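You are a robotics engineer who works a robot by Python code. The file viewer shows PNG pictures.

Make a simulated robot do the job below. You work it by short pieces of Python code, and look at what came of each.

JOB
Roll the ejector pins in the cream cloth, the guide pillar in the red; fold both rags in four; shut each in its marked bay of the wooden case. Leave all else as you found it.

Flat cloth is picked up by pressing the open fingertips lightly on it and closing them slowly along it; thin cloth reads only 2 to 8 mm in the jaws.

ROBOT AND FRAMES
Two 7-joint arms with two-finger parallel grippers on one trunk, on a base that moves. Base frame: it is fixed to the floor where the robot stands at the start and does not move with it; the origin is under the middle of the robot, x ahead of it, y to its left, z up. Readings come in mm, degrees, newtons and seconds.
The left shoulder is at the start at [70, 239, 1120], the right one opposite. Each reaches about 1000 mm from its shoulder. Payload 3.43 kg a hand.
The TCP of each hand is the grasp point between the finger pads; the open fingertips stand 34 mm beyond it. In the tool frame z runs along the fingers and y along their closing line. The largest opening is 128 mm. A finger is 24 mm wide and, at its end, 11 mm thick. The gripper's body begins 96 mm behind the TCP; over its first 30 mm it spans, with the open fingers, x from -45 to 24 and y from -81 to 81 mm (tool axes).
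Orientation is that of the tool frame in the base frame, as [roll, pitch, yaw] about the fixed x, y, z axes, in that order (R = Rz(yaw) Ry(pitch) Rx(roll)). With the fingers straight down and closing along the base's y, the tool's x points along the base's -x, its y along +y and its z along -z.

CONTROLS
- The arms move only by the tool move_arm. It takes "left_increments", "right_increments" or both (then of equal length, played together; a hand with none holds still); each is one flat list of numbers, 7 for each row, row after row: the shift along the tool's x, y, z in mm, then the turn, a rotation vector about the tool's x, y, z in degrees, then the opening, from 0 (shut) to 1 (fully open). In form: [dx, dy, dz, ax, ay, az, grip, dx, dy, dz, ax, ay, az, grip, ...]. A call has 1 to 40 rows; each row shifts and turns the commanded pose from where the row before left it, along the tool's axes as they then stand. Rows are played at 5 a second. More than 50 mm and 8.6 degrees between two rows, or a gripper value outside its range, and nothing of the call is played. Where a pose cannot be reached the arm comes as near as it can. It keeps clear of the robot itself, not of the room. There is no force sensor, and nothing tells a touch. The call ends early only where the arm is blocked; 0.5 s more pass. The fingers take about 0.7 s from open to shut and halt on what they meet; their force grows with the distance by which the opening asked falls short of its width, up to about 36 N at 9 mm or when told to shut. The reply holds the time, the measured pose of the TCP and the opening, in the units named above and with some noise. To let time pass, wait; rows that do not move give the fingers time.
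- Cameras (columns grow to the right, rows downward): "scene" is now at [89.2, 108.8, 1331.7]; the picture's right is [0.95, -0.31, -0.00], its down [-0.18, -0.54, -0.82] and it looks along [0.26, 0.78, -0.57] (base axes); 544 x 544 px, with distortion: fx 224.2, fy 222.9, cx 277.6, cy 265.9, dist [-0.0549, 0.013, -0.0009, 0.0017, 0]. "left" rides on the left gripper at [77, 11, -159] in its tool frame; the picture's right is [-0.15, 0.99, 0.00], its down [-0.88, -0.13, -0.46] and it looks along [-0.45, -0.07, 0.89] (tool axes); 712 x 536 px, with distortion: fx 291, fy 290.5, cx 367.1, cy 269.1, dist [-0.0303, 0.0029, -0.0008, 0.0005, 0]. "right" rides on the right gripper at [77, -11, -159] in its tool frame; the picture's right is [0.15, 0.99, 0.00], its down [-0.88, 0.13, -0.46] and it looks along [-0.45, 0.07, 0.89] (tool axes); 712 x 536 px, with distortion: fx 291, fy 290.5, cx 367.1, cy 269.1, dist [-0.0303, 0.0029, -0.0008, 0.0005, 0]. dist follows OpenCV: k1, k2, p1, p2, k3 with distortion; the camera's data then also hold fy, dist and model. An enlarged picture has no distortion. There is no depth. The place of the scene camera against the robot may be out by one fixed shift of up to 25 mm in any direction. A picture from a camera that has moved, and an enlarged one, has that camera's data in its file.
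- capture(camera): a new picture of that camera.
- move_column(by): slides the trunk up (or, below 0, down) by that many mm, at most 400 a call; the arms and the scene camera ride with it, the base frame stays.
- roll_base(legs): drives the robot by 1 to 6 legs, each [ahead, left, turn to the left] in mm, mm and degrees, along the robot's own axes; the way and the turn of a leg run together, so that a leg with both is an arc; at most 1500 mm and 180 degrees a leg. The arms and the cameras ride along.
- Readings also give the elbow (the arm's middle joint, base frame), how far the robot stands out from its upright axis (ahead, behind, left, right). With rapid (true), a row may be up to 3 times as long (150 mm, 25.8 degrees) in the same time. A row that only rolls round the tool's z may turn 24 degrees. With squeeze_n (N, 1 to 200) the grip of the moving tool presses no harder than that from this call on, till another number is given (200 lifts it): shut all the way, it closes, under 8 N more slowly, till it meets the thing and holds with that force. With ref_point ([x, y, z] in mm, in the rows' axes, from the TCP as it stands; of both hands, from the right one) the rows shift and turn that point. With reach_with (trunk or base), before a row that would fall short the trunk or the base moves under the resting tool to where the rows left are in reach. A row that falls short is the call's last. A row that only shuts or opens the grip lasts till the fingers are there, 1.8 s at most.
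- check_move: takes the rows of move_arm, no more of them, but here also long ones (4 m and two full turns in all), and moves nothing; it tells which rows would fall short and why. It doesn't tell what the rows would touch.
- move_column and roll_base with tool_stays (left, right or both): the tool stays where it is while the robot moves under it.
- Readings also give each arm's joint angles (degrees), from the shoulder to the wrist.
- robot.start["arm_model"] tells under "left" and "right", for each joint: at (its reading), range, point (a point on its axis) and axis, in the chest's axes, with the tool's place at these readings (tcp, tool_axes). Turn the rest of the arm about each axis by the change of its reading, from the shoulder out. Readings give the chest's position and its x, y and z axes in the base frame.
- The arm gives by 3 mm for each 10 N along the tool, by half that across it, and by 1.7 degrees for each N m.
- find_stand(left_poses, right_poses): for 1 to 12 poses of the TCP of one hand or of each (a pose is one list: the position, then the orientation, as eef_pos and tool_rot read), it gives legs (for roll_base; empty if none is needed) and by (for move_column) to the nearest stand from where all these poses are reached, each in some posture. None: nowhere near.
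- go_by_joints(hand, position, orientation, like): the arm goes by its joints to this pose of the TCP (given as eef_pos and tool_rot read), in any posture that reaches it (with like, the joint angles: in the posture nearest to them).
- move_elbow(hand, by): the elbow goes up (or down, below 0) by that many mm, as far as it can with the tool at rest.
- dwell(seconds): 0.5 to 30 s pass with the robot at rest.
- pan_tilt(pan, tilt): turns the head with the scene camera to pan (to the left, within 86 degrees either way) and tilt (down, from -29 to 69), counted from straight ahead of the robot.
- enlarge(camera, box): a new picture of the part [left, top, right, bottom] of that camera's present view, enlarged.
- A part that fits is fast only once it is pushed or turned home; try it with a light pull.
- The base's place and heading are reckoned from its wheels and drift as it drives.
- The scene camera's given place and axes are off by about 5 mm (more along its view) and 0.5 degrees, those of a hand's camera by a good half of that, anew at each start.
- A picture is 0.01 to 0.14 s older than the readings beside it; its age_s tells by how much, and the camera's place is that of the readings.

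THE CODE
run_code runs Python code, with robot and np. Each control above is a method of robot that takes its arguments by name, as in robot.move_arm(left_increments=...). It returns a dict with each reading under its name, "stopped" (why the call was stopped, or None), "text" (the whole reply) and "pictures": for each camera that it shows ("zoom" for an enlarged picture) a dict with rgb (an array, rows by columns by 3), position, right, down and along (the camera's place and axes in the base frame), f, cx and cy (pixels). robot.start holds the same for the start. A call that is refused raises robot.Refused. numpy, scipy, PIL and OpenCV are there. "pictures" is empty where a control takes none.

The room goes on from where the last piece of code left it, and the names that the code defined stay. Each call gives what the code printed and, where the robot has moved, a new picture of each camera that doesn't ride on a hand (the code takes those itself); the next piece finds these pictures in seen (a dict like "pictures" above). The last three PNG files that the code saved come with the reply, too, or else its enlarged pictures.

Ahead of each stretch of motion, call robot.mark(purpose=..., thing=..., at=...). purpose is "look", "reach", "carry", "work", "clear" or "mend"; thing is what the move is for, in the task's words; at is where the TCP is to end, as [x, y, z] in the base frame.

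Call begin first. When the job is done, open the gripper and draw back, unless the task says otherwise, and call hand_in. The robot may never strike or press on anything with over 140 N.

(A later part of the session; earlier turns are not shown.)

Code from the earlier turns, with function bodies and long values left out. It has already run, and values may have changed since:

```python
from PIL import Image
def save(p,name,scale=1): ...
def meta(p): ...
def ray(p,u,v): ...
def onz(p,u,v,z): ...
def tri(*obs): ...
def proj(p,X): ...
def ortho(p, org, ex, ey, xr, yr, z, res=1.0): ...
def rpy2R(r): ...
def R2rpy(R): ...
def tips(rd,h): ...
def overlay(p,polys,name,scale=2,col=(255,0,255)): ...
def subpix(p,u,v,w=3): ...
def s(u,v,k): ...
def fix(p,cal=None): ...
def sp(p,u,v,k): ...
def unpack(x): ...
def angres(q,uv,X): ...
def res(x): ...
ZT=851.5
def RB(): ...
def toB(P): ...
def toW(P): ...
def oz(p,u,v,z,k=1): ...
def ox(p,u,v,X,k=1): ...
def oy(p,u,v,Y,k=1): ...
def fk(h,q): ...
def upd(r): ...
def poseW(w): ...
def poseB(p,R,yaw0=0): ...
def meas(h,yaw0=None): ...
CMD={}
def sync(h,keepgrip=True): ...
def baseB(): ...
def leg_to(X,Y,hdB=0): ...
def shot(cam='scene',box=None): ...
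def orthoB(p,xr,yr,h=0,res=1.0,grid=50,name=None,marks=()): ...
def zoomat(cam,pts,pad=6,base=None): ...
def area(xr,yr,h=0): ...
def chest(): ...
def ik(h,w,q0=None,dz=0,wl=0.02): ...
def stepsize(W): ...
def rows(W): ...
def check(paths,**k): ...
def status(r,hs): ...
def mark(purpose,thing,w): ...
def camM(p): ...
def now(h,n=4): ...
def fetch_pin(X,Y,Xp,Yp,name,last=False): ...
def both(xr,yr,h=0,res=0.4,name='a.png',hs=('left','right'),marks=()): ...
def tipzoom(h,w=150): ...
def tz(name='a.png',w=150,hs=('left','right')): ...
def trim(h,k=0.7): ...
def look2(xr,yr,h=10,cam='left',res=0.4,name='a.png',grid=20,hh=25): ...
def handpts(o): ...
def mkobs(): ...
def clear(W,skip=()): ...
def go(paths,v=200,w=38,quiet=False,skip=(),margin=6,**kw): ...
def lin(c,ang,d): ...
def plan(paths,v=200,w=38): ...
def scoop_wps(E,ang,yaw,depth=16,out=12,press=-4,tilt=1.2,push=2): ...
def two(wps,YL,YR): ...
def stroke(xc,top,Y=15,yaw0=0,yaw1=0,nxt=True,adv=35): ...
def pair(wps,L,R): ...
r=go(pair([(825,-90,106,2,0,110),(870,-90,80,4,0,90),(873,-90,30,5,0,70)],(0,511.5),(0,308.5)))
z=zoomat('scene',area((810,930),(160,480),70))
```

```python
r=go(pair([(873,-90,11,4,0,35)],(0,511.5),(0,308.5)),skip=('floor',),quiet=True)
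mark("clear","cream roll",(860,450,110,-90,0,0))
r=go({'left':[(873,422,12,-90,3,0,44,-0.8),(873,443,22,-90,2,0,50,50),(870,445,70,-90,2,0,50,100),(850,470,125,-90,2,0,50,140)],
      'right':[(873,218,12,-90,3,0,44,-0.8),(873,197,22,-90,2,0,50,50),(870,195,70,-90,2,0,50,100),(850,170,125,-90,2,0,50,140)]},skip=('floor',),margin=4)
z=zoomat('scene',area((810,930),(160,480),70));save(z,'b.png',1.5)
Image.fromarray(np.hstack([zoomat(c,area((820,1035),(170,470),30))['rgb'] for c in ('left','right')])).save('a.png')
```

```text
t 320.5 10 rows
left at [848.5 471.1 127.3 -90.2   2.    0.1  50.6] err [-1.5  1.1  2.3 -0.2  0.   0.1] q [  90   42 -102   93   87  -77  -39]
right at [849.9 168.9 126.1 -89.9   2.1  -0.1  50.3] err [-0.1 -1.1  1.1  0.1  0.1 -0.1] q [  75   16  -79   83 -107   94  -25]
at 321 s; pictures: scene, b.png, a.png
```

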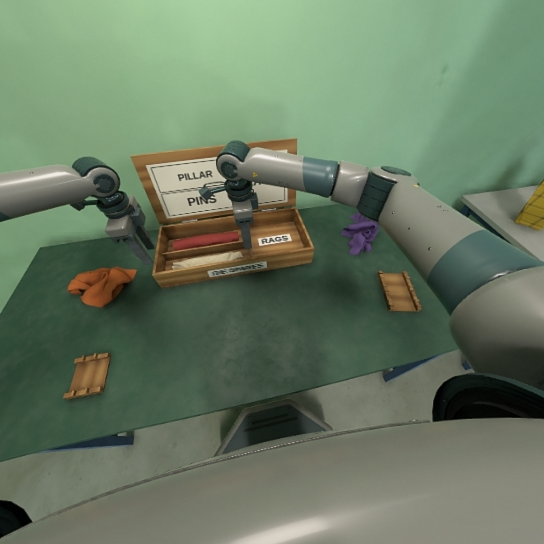

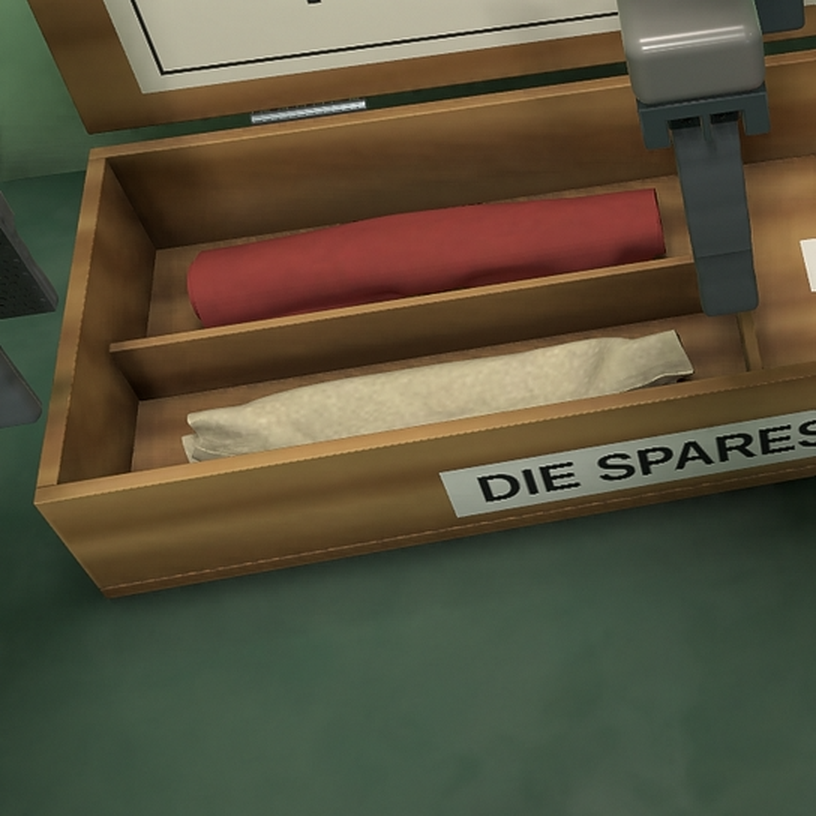

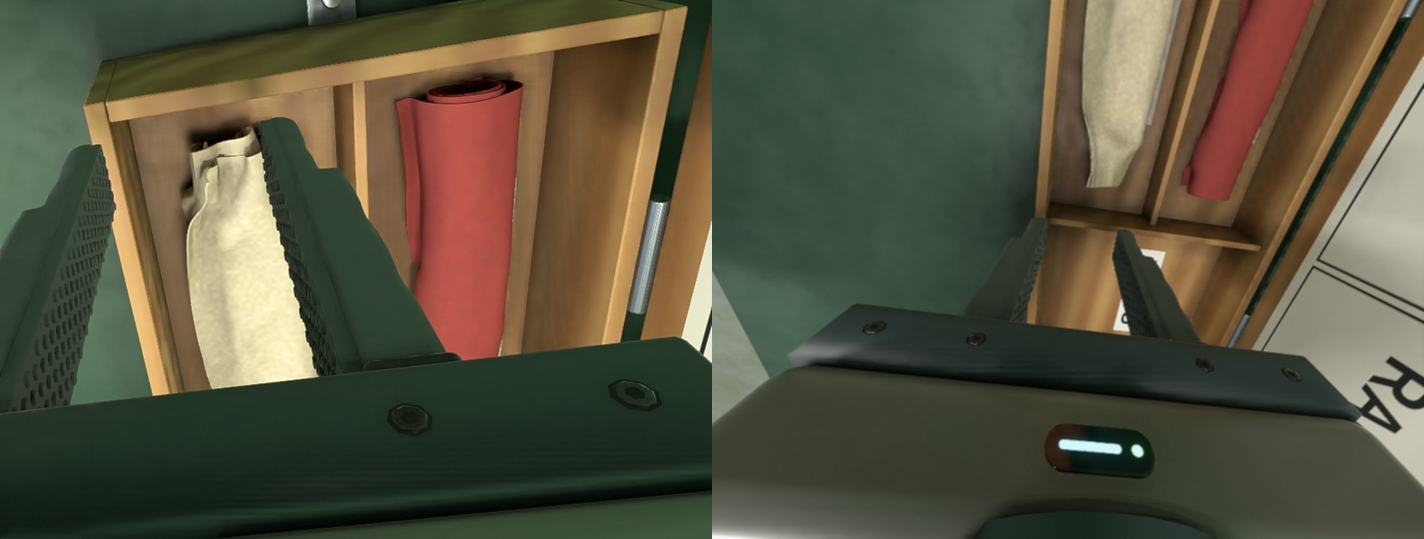

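```python
Zo=zoomat('scene',area((750,950),(540,800),50));save(Zo,'a.png',1.9)
Zp=zoomat('scene',area((790,1030),(-390,-190),50));save(Zp,'b.png',1.9)
orthoB(Zo,(720,1000),(500,830),5,0.4,grid=20,name='c.png')
```

```text
at 321 s; pictures: a.png, b.png, c.png
```

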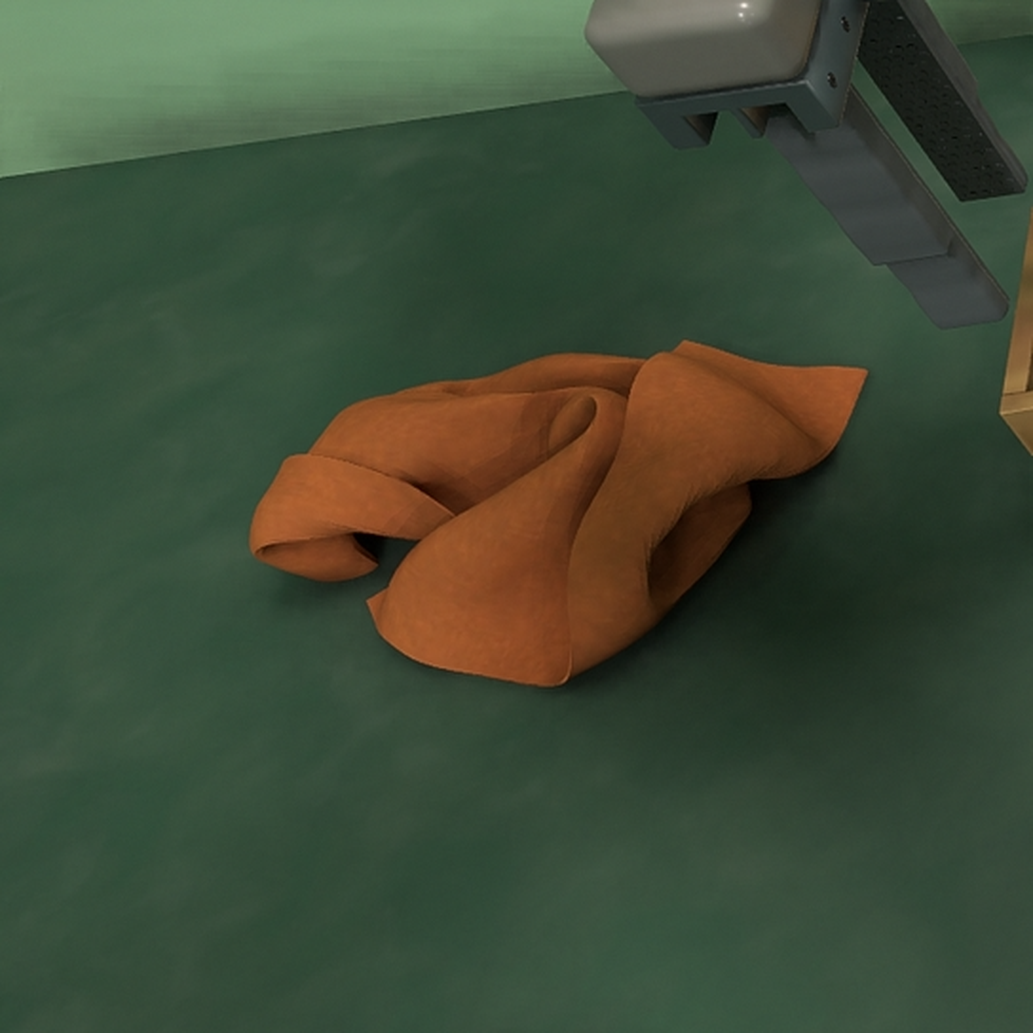

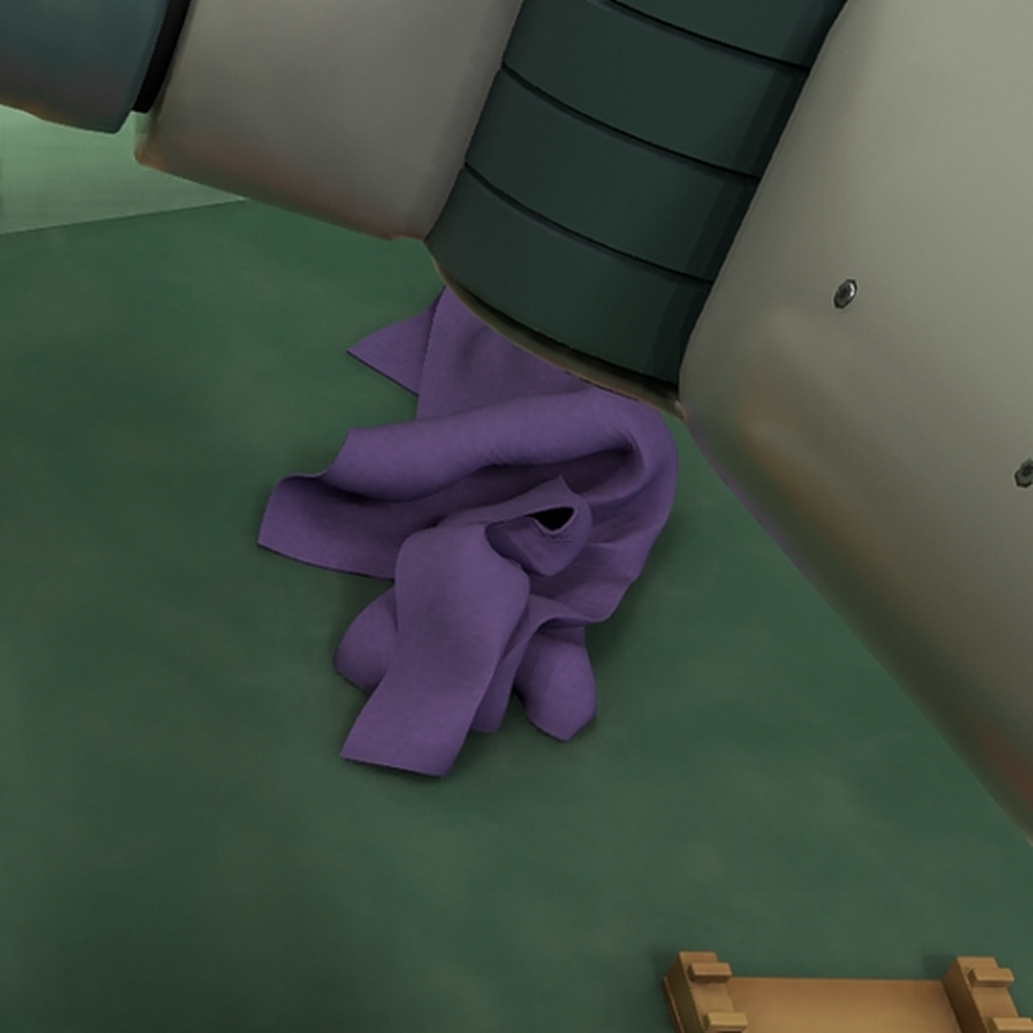

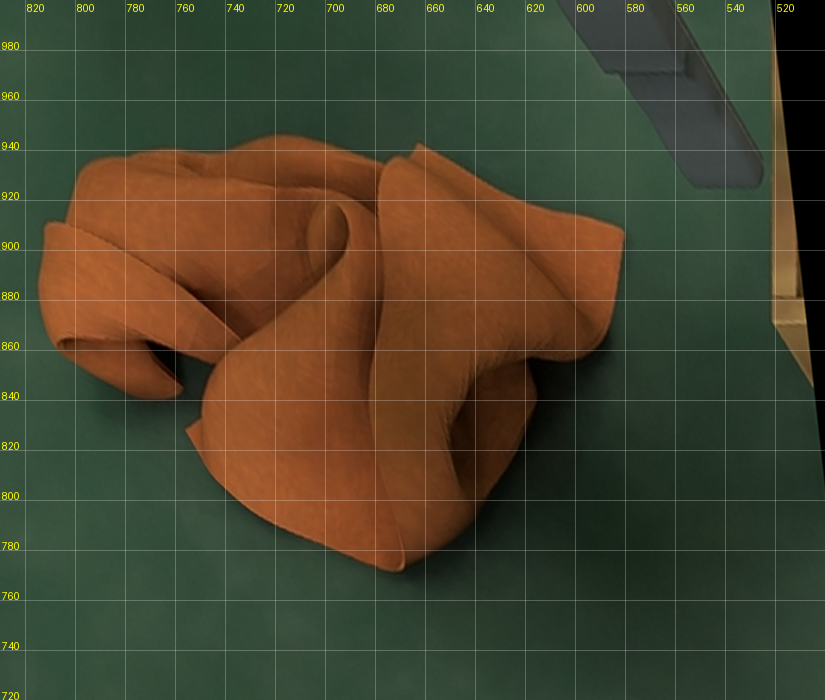

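```python
mark("reach","corner of the orange rag",(895,595,0,-90,0,0))
r=go({'left':[(885,640,170,-90,0,0,34)],'right':[(680,60,180,-90,0,0,34)]})
Lo=zoomat('left',area((760,960),(560,820),40));save(Lo,'a.png',1.6)
orthoB(Lo,(740,980),(540,840),3,0.35,grid=20,name='b.png')
```

```text
t 323.4 7 rows
left at [884.  639.6 171.2 -89.9   0.2   0.   34.5] err [-1.  -0.4  1.2  0.1  0.2  0. ] q [  93   50 -100   75   94  -82  -65]
right at [681.6  58.5 181.2 -89.7   0.1   0.2  33.9] err [ 1.6 -1.5  1.2  0.3  0.1  0.2] q [ 78  37 -79 123 -96  98  -6]
at 323 s; pictures: scene, a.png, b.png
```

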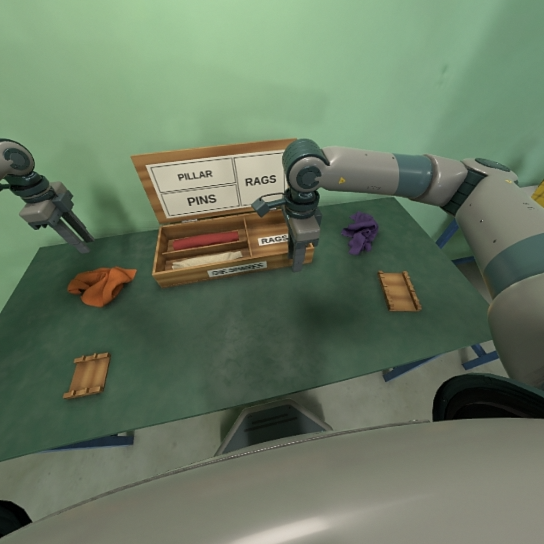

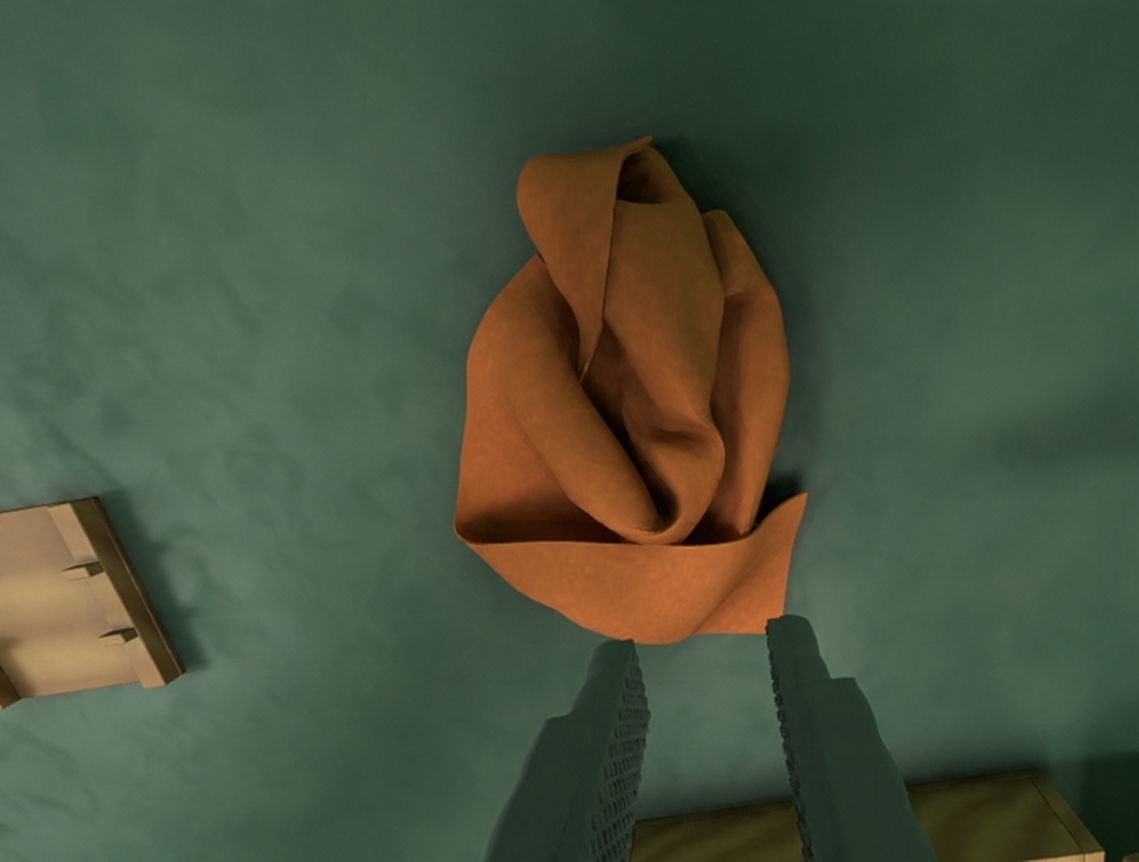

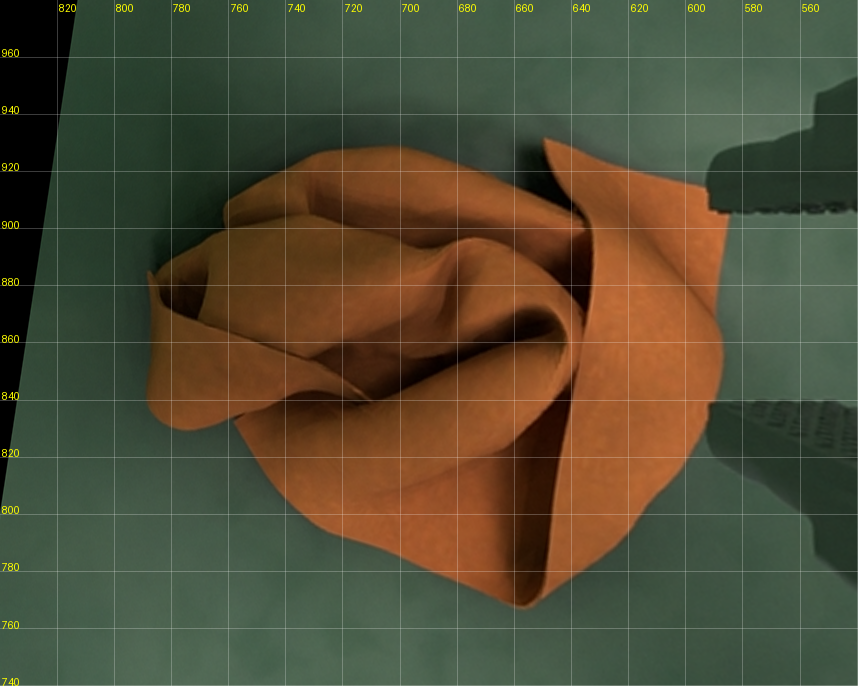

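```python
def T2(*obs):
    X,e=tri(*[(fix(p),*s(u,v,k)) for p,u,v,k in obs]);return np.round(toB(X)-[0,0,ZT],1),e
print('A',T2((Zo,686,340,1.9),(Lo,807,492,1.6)))
print('B',T2((Zo,367,600,1.9),(Lo,538,257,1.6)))
print('turn',T2((Zo,563,685,1.9),(Lo,455,533,1.6)))
print('e2 end',oz(Zo,868,371,ZT+3,1.9),oz(Zo,868,371,ZT+10,1.9))
z=zoomat('left',area((880,940),(600,680),30),pad=3);save(z,'a.png',1.2)
```

```text
A (array([930.3, 652.6,  17.7]), [0.1, 0.1])
B (array([832.1, 758.2,   0.9]), [1.3, 1.3])
turn (array([768.2, 660.4,  12.7]), [3.8, 3.8])
e2 end [909.1 581.6 854.5] [902.8 577.3 861.5]
at 323 s; pictures: a.png
```

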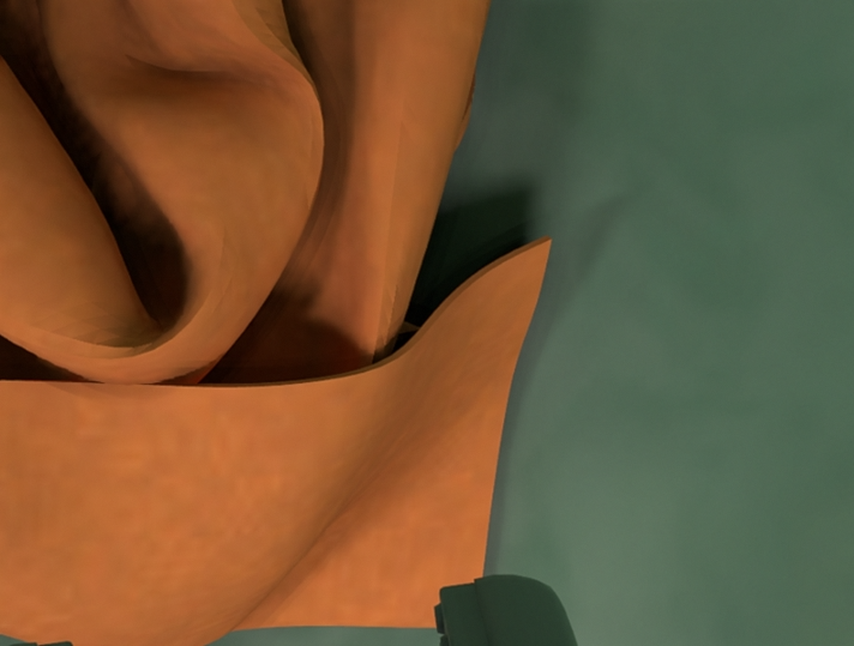

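```python
G=(928,646.5)
r=go({'left':[(915,645,90,-115,0,0,22),(*G,45,-124,0,0,22,100)]})
L=tipzoom('left',110)
def fingers_at(w):
    p,R=poseW(w);o=w[6]/2
    return [np.array([p+R@np.array([x,sg*y,34]) for x,y in ((12,o),(-12,o),(-12,o+10),(12,o+10))]) for sg in (1,-1)]
overlay(fix(L),fingers_at((*G,17,-124,0,0,22))+[toW(np.array([[930.3,652.6,17.7+ZT]]))],'a.png',1.4,col=(0,255,255));
```

```text
t 325.2 6 rows
left at [ 927.   647.1   44.1 -124.1   -0.1   -0.3   22.1] err [-1.   0.6 -0.9 -0.1 -0.1 -0.3] q [  80   41  -99   54   93  -73 -110]
at 325 s; pictures: scene, a.png
```

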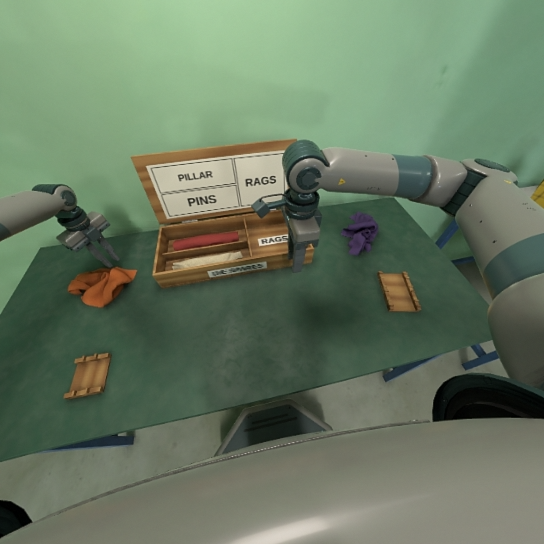

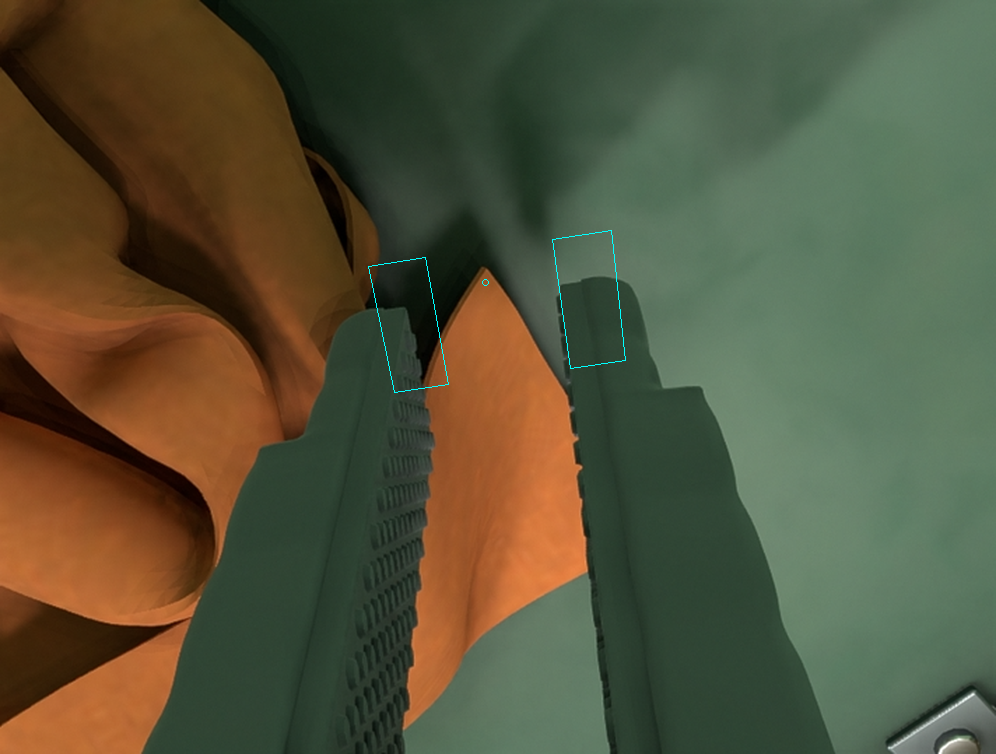

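```python
u_=np.array([0.56,0.83]);G=np.array([927.5,647])
G0=G+10*u_;G1=G-3*u_
r=go({'left':[(*G0,22,-124,0,0,26,60),(*G0,5,-124,0,0,26,50),(*G1,5,-124,0,0,26,30),(*G1,5,-124,0,0,0,-0.2),(*G1,5,-124,0,0,0,-0.4)]})
z1=tipzoom('left',110)
mark("carry","orange rag",(*G1,50,-124,0,0))
if r['left_opening']>1.0: r=go({'left':[(G1[0]-8,G1[1],60,-120,3,0,0,80)]})
Image.fromarray(np.hstack([z1['rgb'],tipzoom('left',200)['rgb']])).save('a.png')
z=zoomat('scene',area((750,950),(540,800),70));save(z,'b.png',1.5)
```

```text
t 327.7 9 rows
left at [ 924.9  642.9    6.3 -124.2   -0.2   -0.1    1.1] err [-0.9 -1.6  1.3 -0.2 -0.2 -0.1] q [  76   39  -98   51   92  -70 -111]
t 329.4 3 rows
left at [ 917.2  644.5   61.9 -120.     3.1   -0.2    1.1] err [-0.7 -0.   1.9 -0.   0.1 -0.2] q [  82   45 -100   64   91  -70 -100]
at 329 s; pictures: scene, a.png, b.png
```

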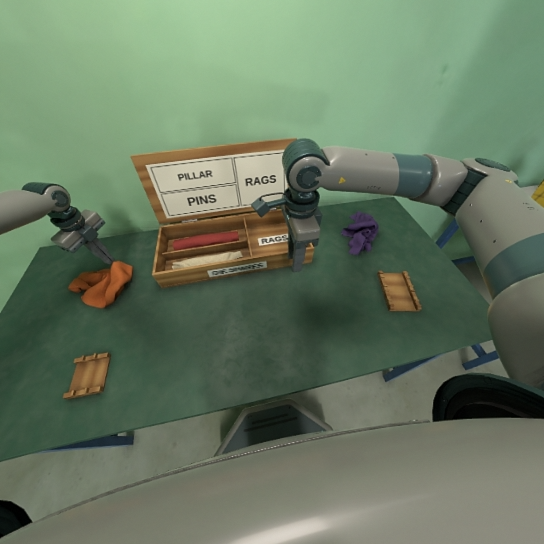

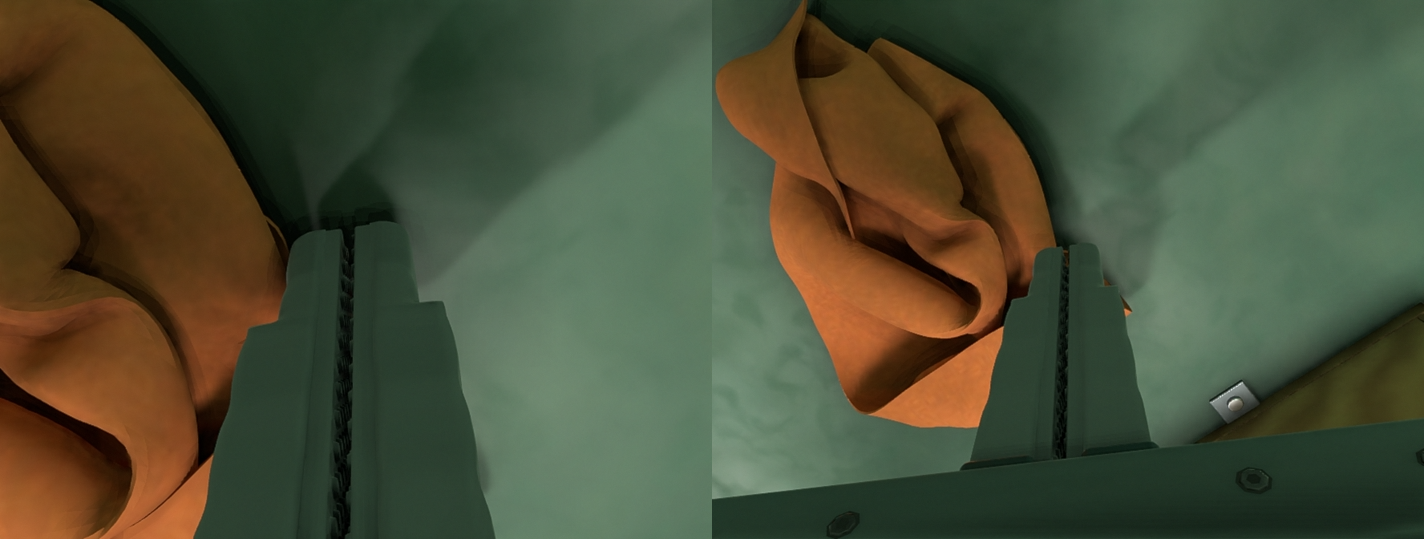

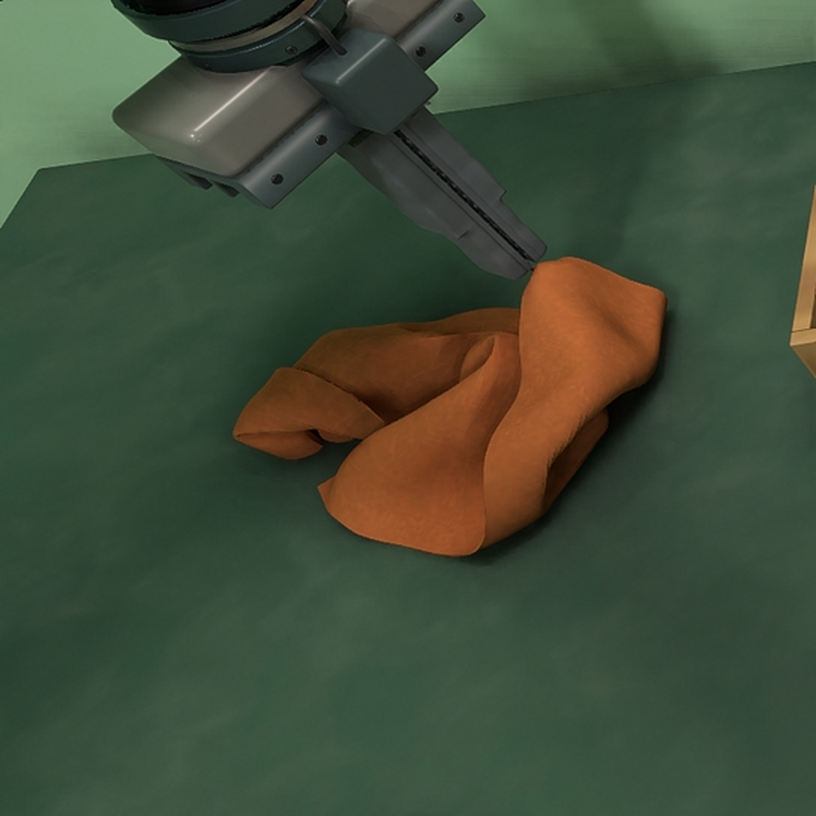

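```python
P={'left':[(865,650,300,-108,3,-30,0,200),(760,590,480,-96,0,-58,0,200),(650,300,490,-90,0,-70,0,200)],'right':[(660,20,180,-90,0,0,34),(630,-40,180,-90,0,0,34),(610,-80,180,-90,0,0,34)]}
rr=check(P)
if 'every row' in rr['text']:
    r=go(P)
    z=zoomat('scene',[[650,300,500],[650,300,0],[650,420,250],[650,180,250]]);save(z,'b.png',1.8)
    save(shot('left'),'a.png',1.3)
```

```text
22 rows: every row is in reach
t 335.1 22 rows
left at [649.5 297.8 490.8 -89.7   0.4 -70.    1.1] err [-0.5 -2.2  0.8  0.3  0.4  0. ] q [ 99  67 -82 126 145 -42 -45]
right at [611.6 -78.7 181.4 -89.7   0.1   0.2  33.9] err [1.6 1.3 1.4 0.3 0.1 0.2] q [ 74  60 -76 137 -95  96 -15]
at 337 s; pictures: scene, b.png, a.png
```

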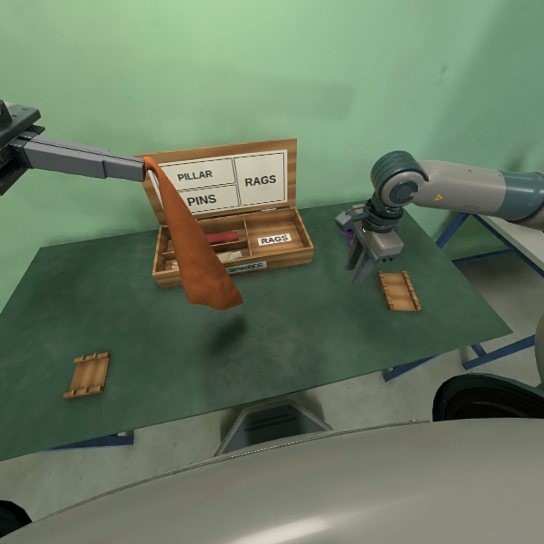

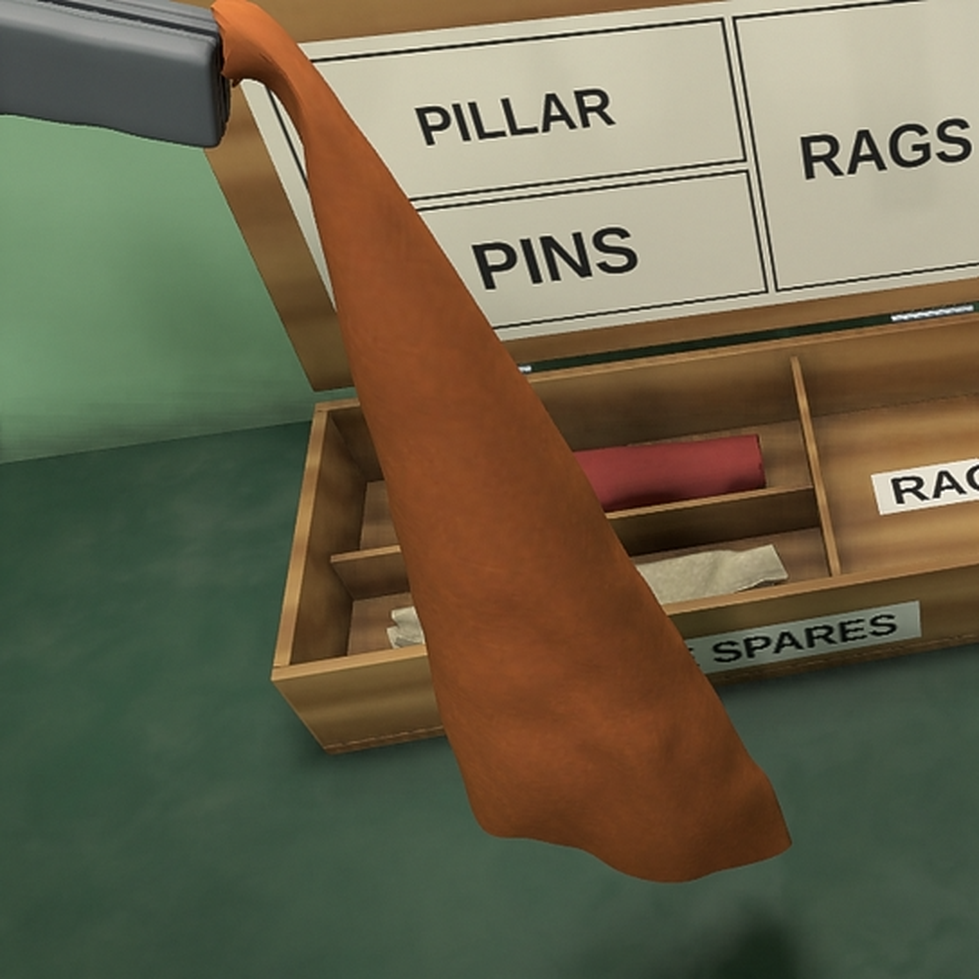

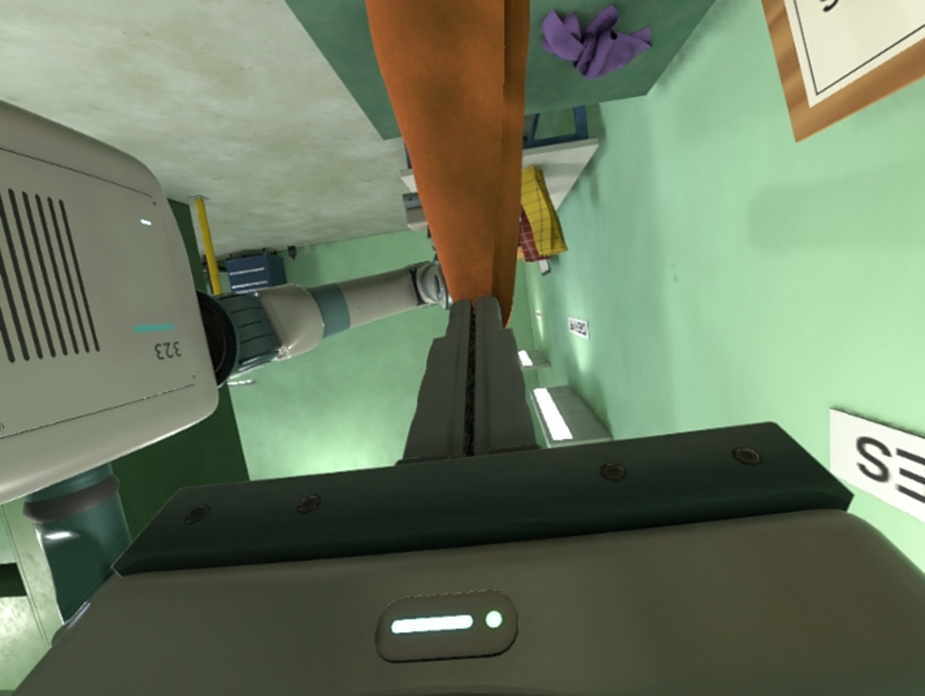

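```python
def lean(t,ang): return (t*np.cos(np.radians(ang)),t*np.sin(np.radians(ang)))
P={'left':[(705,110,450,-145,*lean(55,215),0,170),(700,110,385,-150,*lean(48,212),0,120),(660,240,240,-145,*lean(35,220),0,170),(610,390,90,-120,*lean(22,245),0,170),(590,450,30,-100,*lean(18,260),0,120)]}
P['right']=[(590,-170,180,-90,0,0,34)]*5
rr=check(P)
print({k:round(float(d),1) for k,d in clear(plan(P)['left']).items() if d<40})
```

```text
29 rows: every row is in reach
{}
at 339 s; pictures: scene
```

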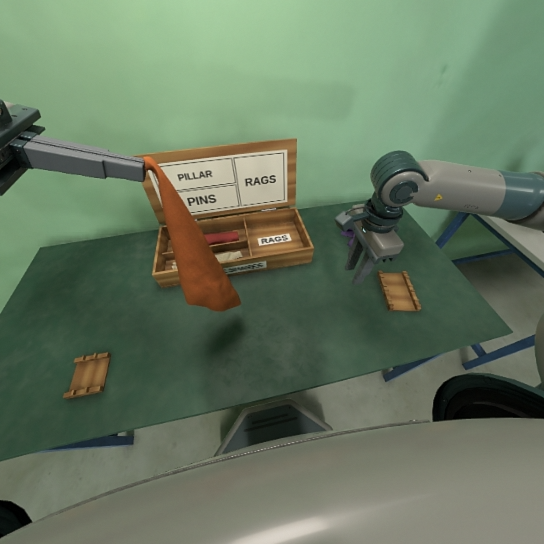

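```python
mark("work","orange rag: lay it out",(590,450,30,-100,0,-18))
r=go({h:P[h][:1] for h in P})
z=zoomat('scene',[[700,110,460],[700,110,0],[700,230,250],[700,-10,250]]);save(z,'b.png',1.8)
```

```text
t 342.9 11 rows
left at [ 704.4  109.5  450.7 -144.8  -45.   -31.8    1.1] err [-0.6 -0.5  0.7  0.2  0.  -0.2] q [ 96  13 -79  70 146 -94 -77]
right at [ 591.3 -170.   178.6  -89.7    0.1    0.3   33.9] err [ 1.3  0.  -1.4  0.3  0.1  0.3] q [ 72  75 -75 137 -95  91 -30]
at 344 s; pictures: scene, b.png
```

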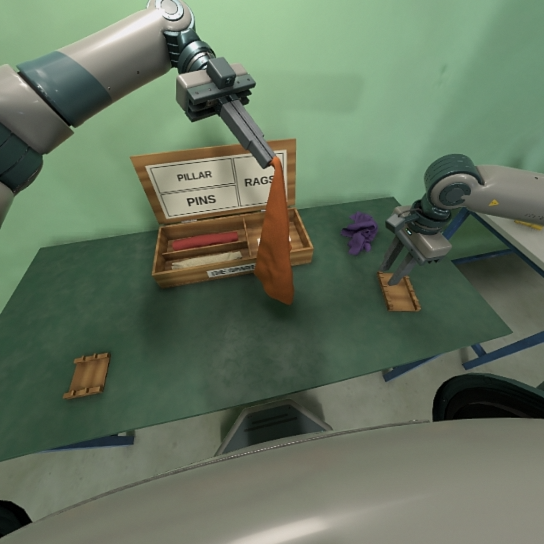

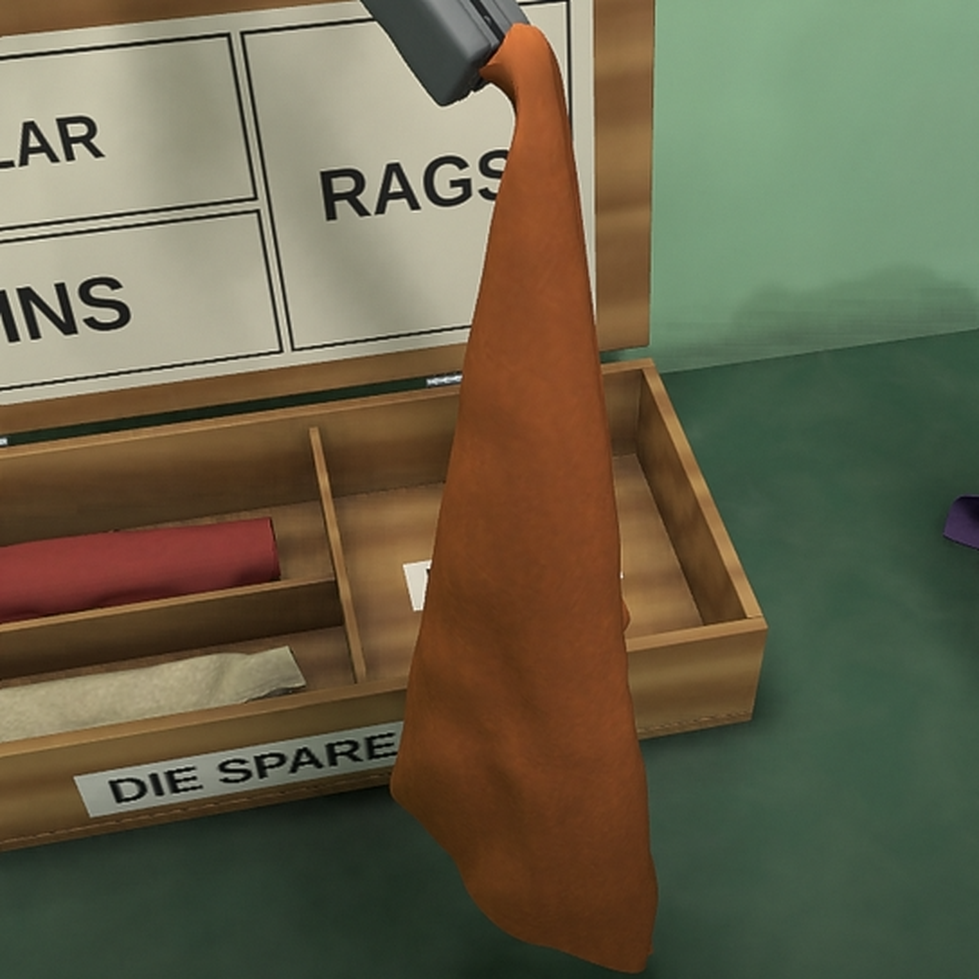

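```python
r=go({'left':P['left'][1:]})
z=zoomat('scene',area((500,780),(50,480),40));save(z,'b.png',1.9)
```

```text
t 350.4 19 rows
left at [ 589.7  449.9   30.7 -100.1   -3.2  -17.7    1.1] err [-0.3 -0.1  0.7 -0.1 -0.   0. ] q [  73   65 -105  128   76  -56  -36]
at 351 s; pictures: scene, b.png
```

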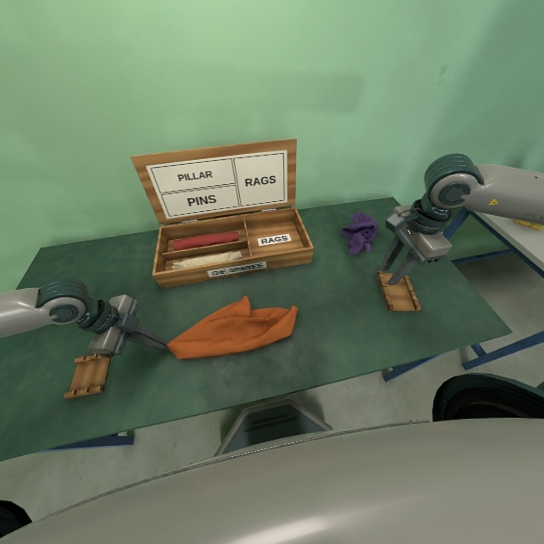

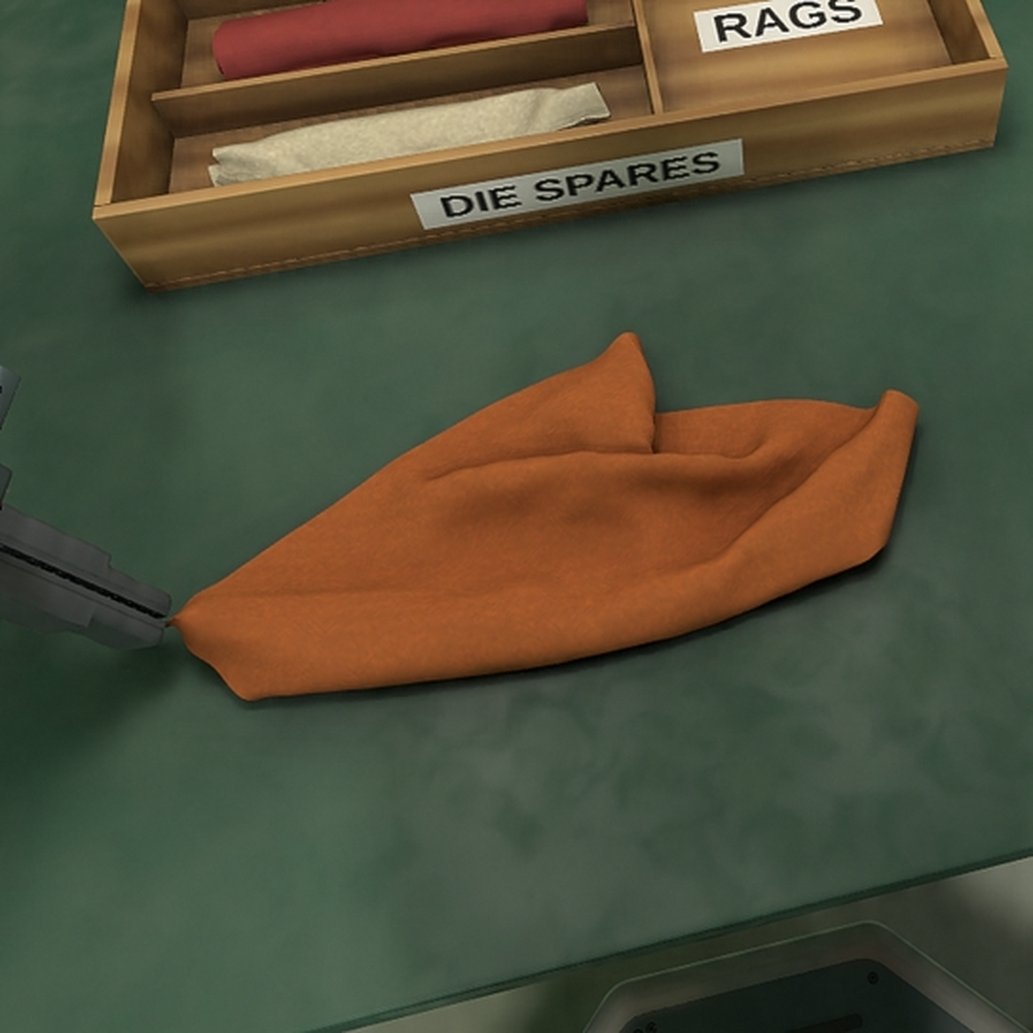

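```python
Zs=z
print(oz(Zs,630,335,ZT+10,1.9),oz(Zs,630,335,ZT+25,1.9),oz(Zs,905,395,ZT+10,1.9))
mark("reach","side corner of the orange rag",(705,200,0,-90,0,0))
r=go({'right':[(680,60,150,-90,0,0,34),(712,170,100,-90,0,0,34)]})
Rr=shot('right');save(Rr,'a.png',1.4)
Rz=zoomat('right',area((660,740),(160,260),30),pad=3);save(Rz,'b.png',1.3)
Zs2=zoomat('scene',area((660,740),(160,260),30),pad=3);save(Zs2,'c.png',1.3)
```

```text
[712.9 201.1 861.5] [703.8 200.7 876.5] [641.   54.  861.5]
t 354.2 11 rows
right at [713.5 170.2  99.9 -89.7   0.1   0.2  33.9] err [ 1.5  0.2 -0.1  0.3  0.1  0.2] q [  72   21  -84  108 -107   94   -5]
at 354 s; pictures: scene, a.png, b.png, c.png
```

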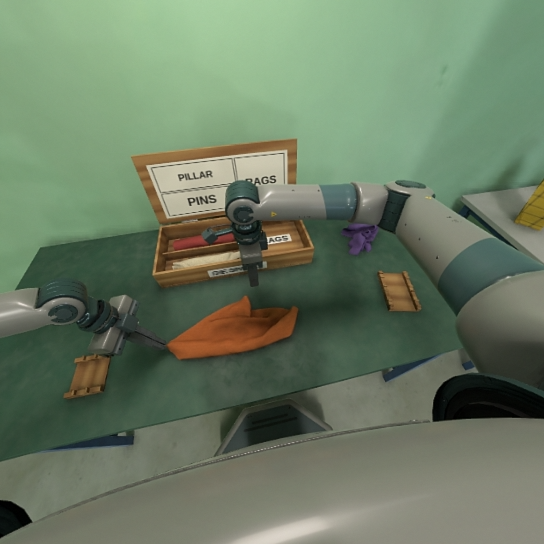

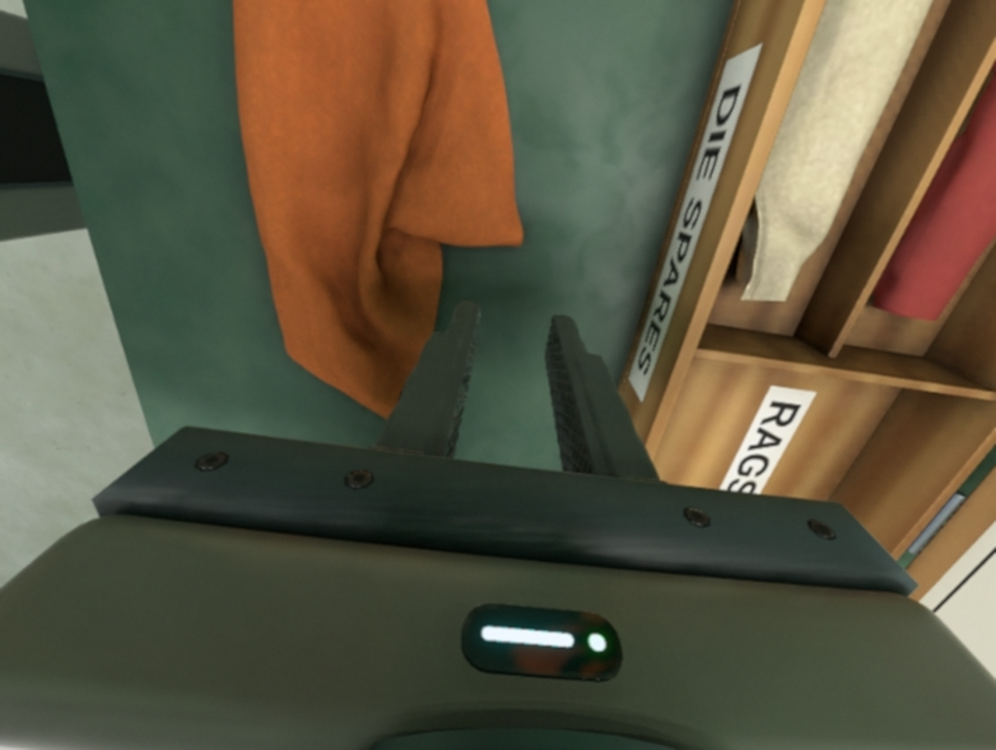

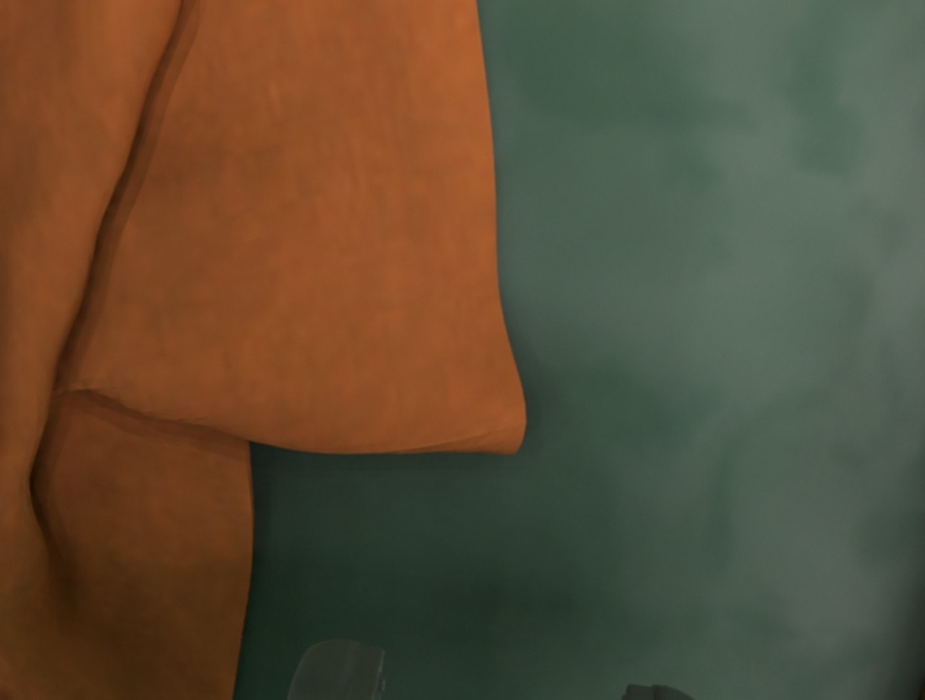

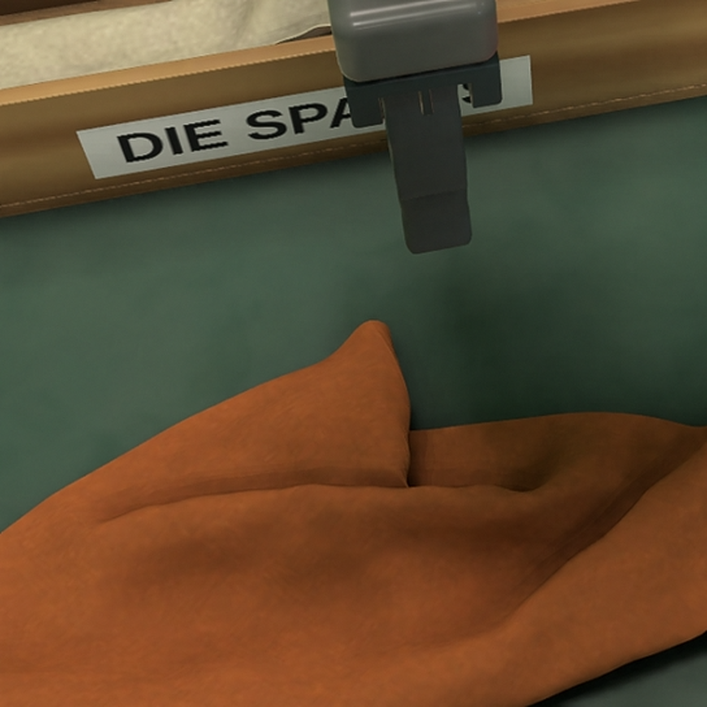

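```python
print(T2((Rz,523,445,1.3),(Zs2,377,321,1.3)))
print(T2((Rz,500,300,1.3),(Zs2,320,362,1.3)))
orthoB(Rz,(660,740),(170,260),6,0.15,grid=10,name='a.png')
```

```text
(array([716.5, 199.6,   6.3]), [1.1, 1.1])
(array([707.9, 225.4,  -4. ]), [2.2, 2.2])
at 354 s; pictures: a.png
```

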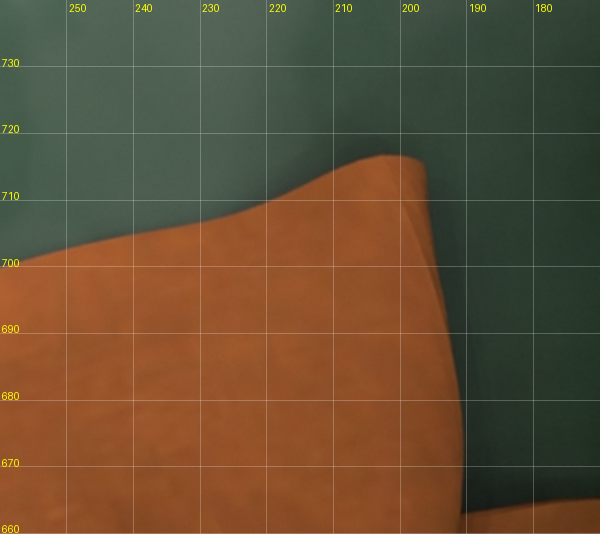

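```python
print(CMD, baseB())
print(meas('left'), meas('right'))
p=shot('scene'); save(p,'s.png',2)
p2=shot('right'); save(p2,'r.png',1.5)
```

```text
{'left': array([ 590. ,  450. ,   30. , -100. ,   -3.1,  -17.7,    0. ]), 'right': array([712., 170., 100., -90.,   0.,   0.,  34.])} [190.4 205.8  -0.1]
[ 589.8  450.4   30.2 -100.1   -3.2  -17.7    1.1] [713.5 170.2  99.9 -89.7   0.1   0.2  33.9]
at 354 s; pictures: s.png, r.png
```

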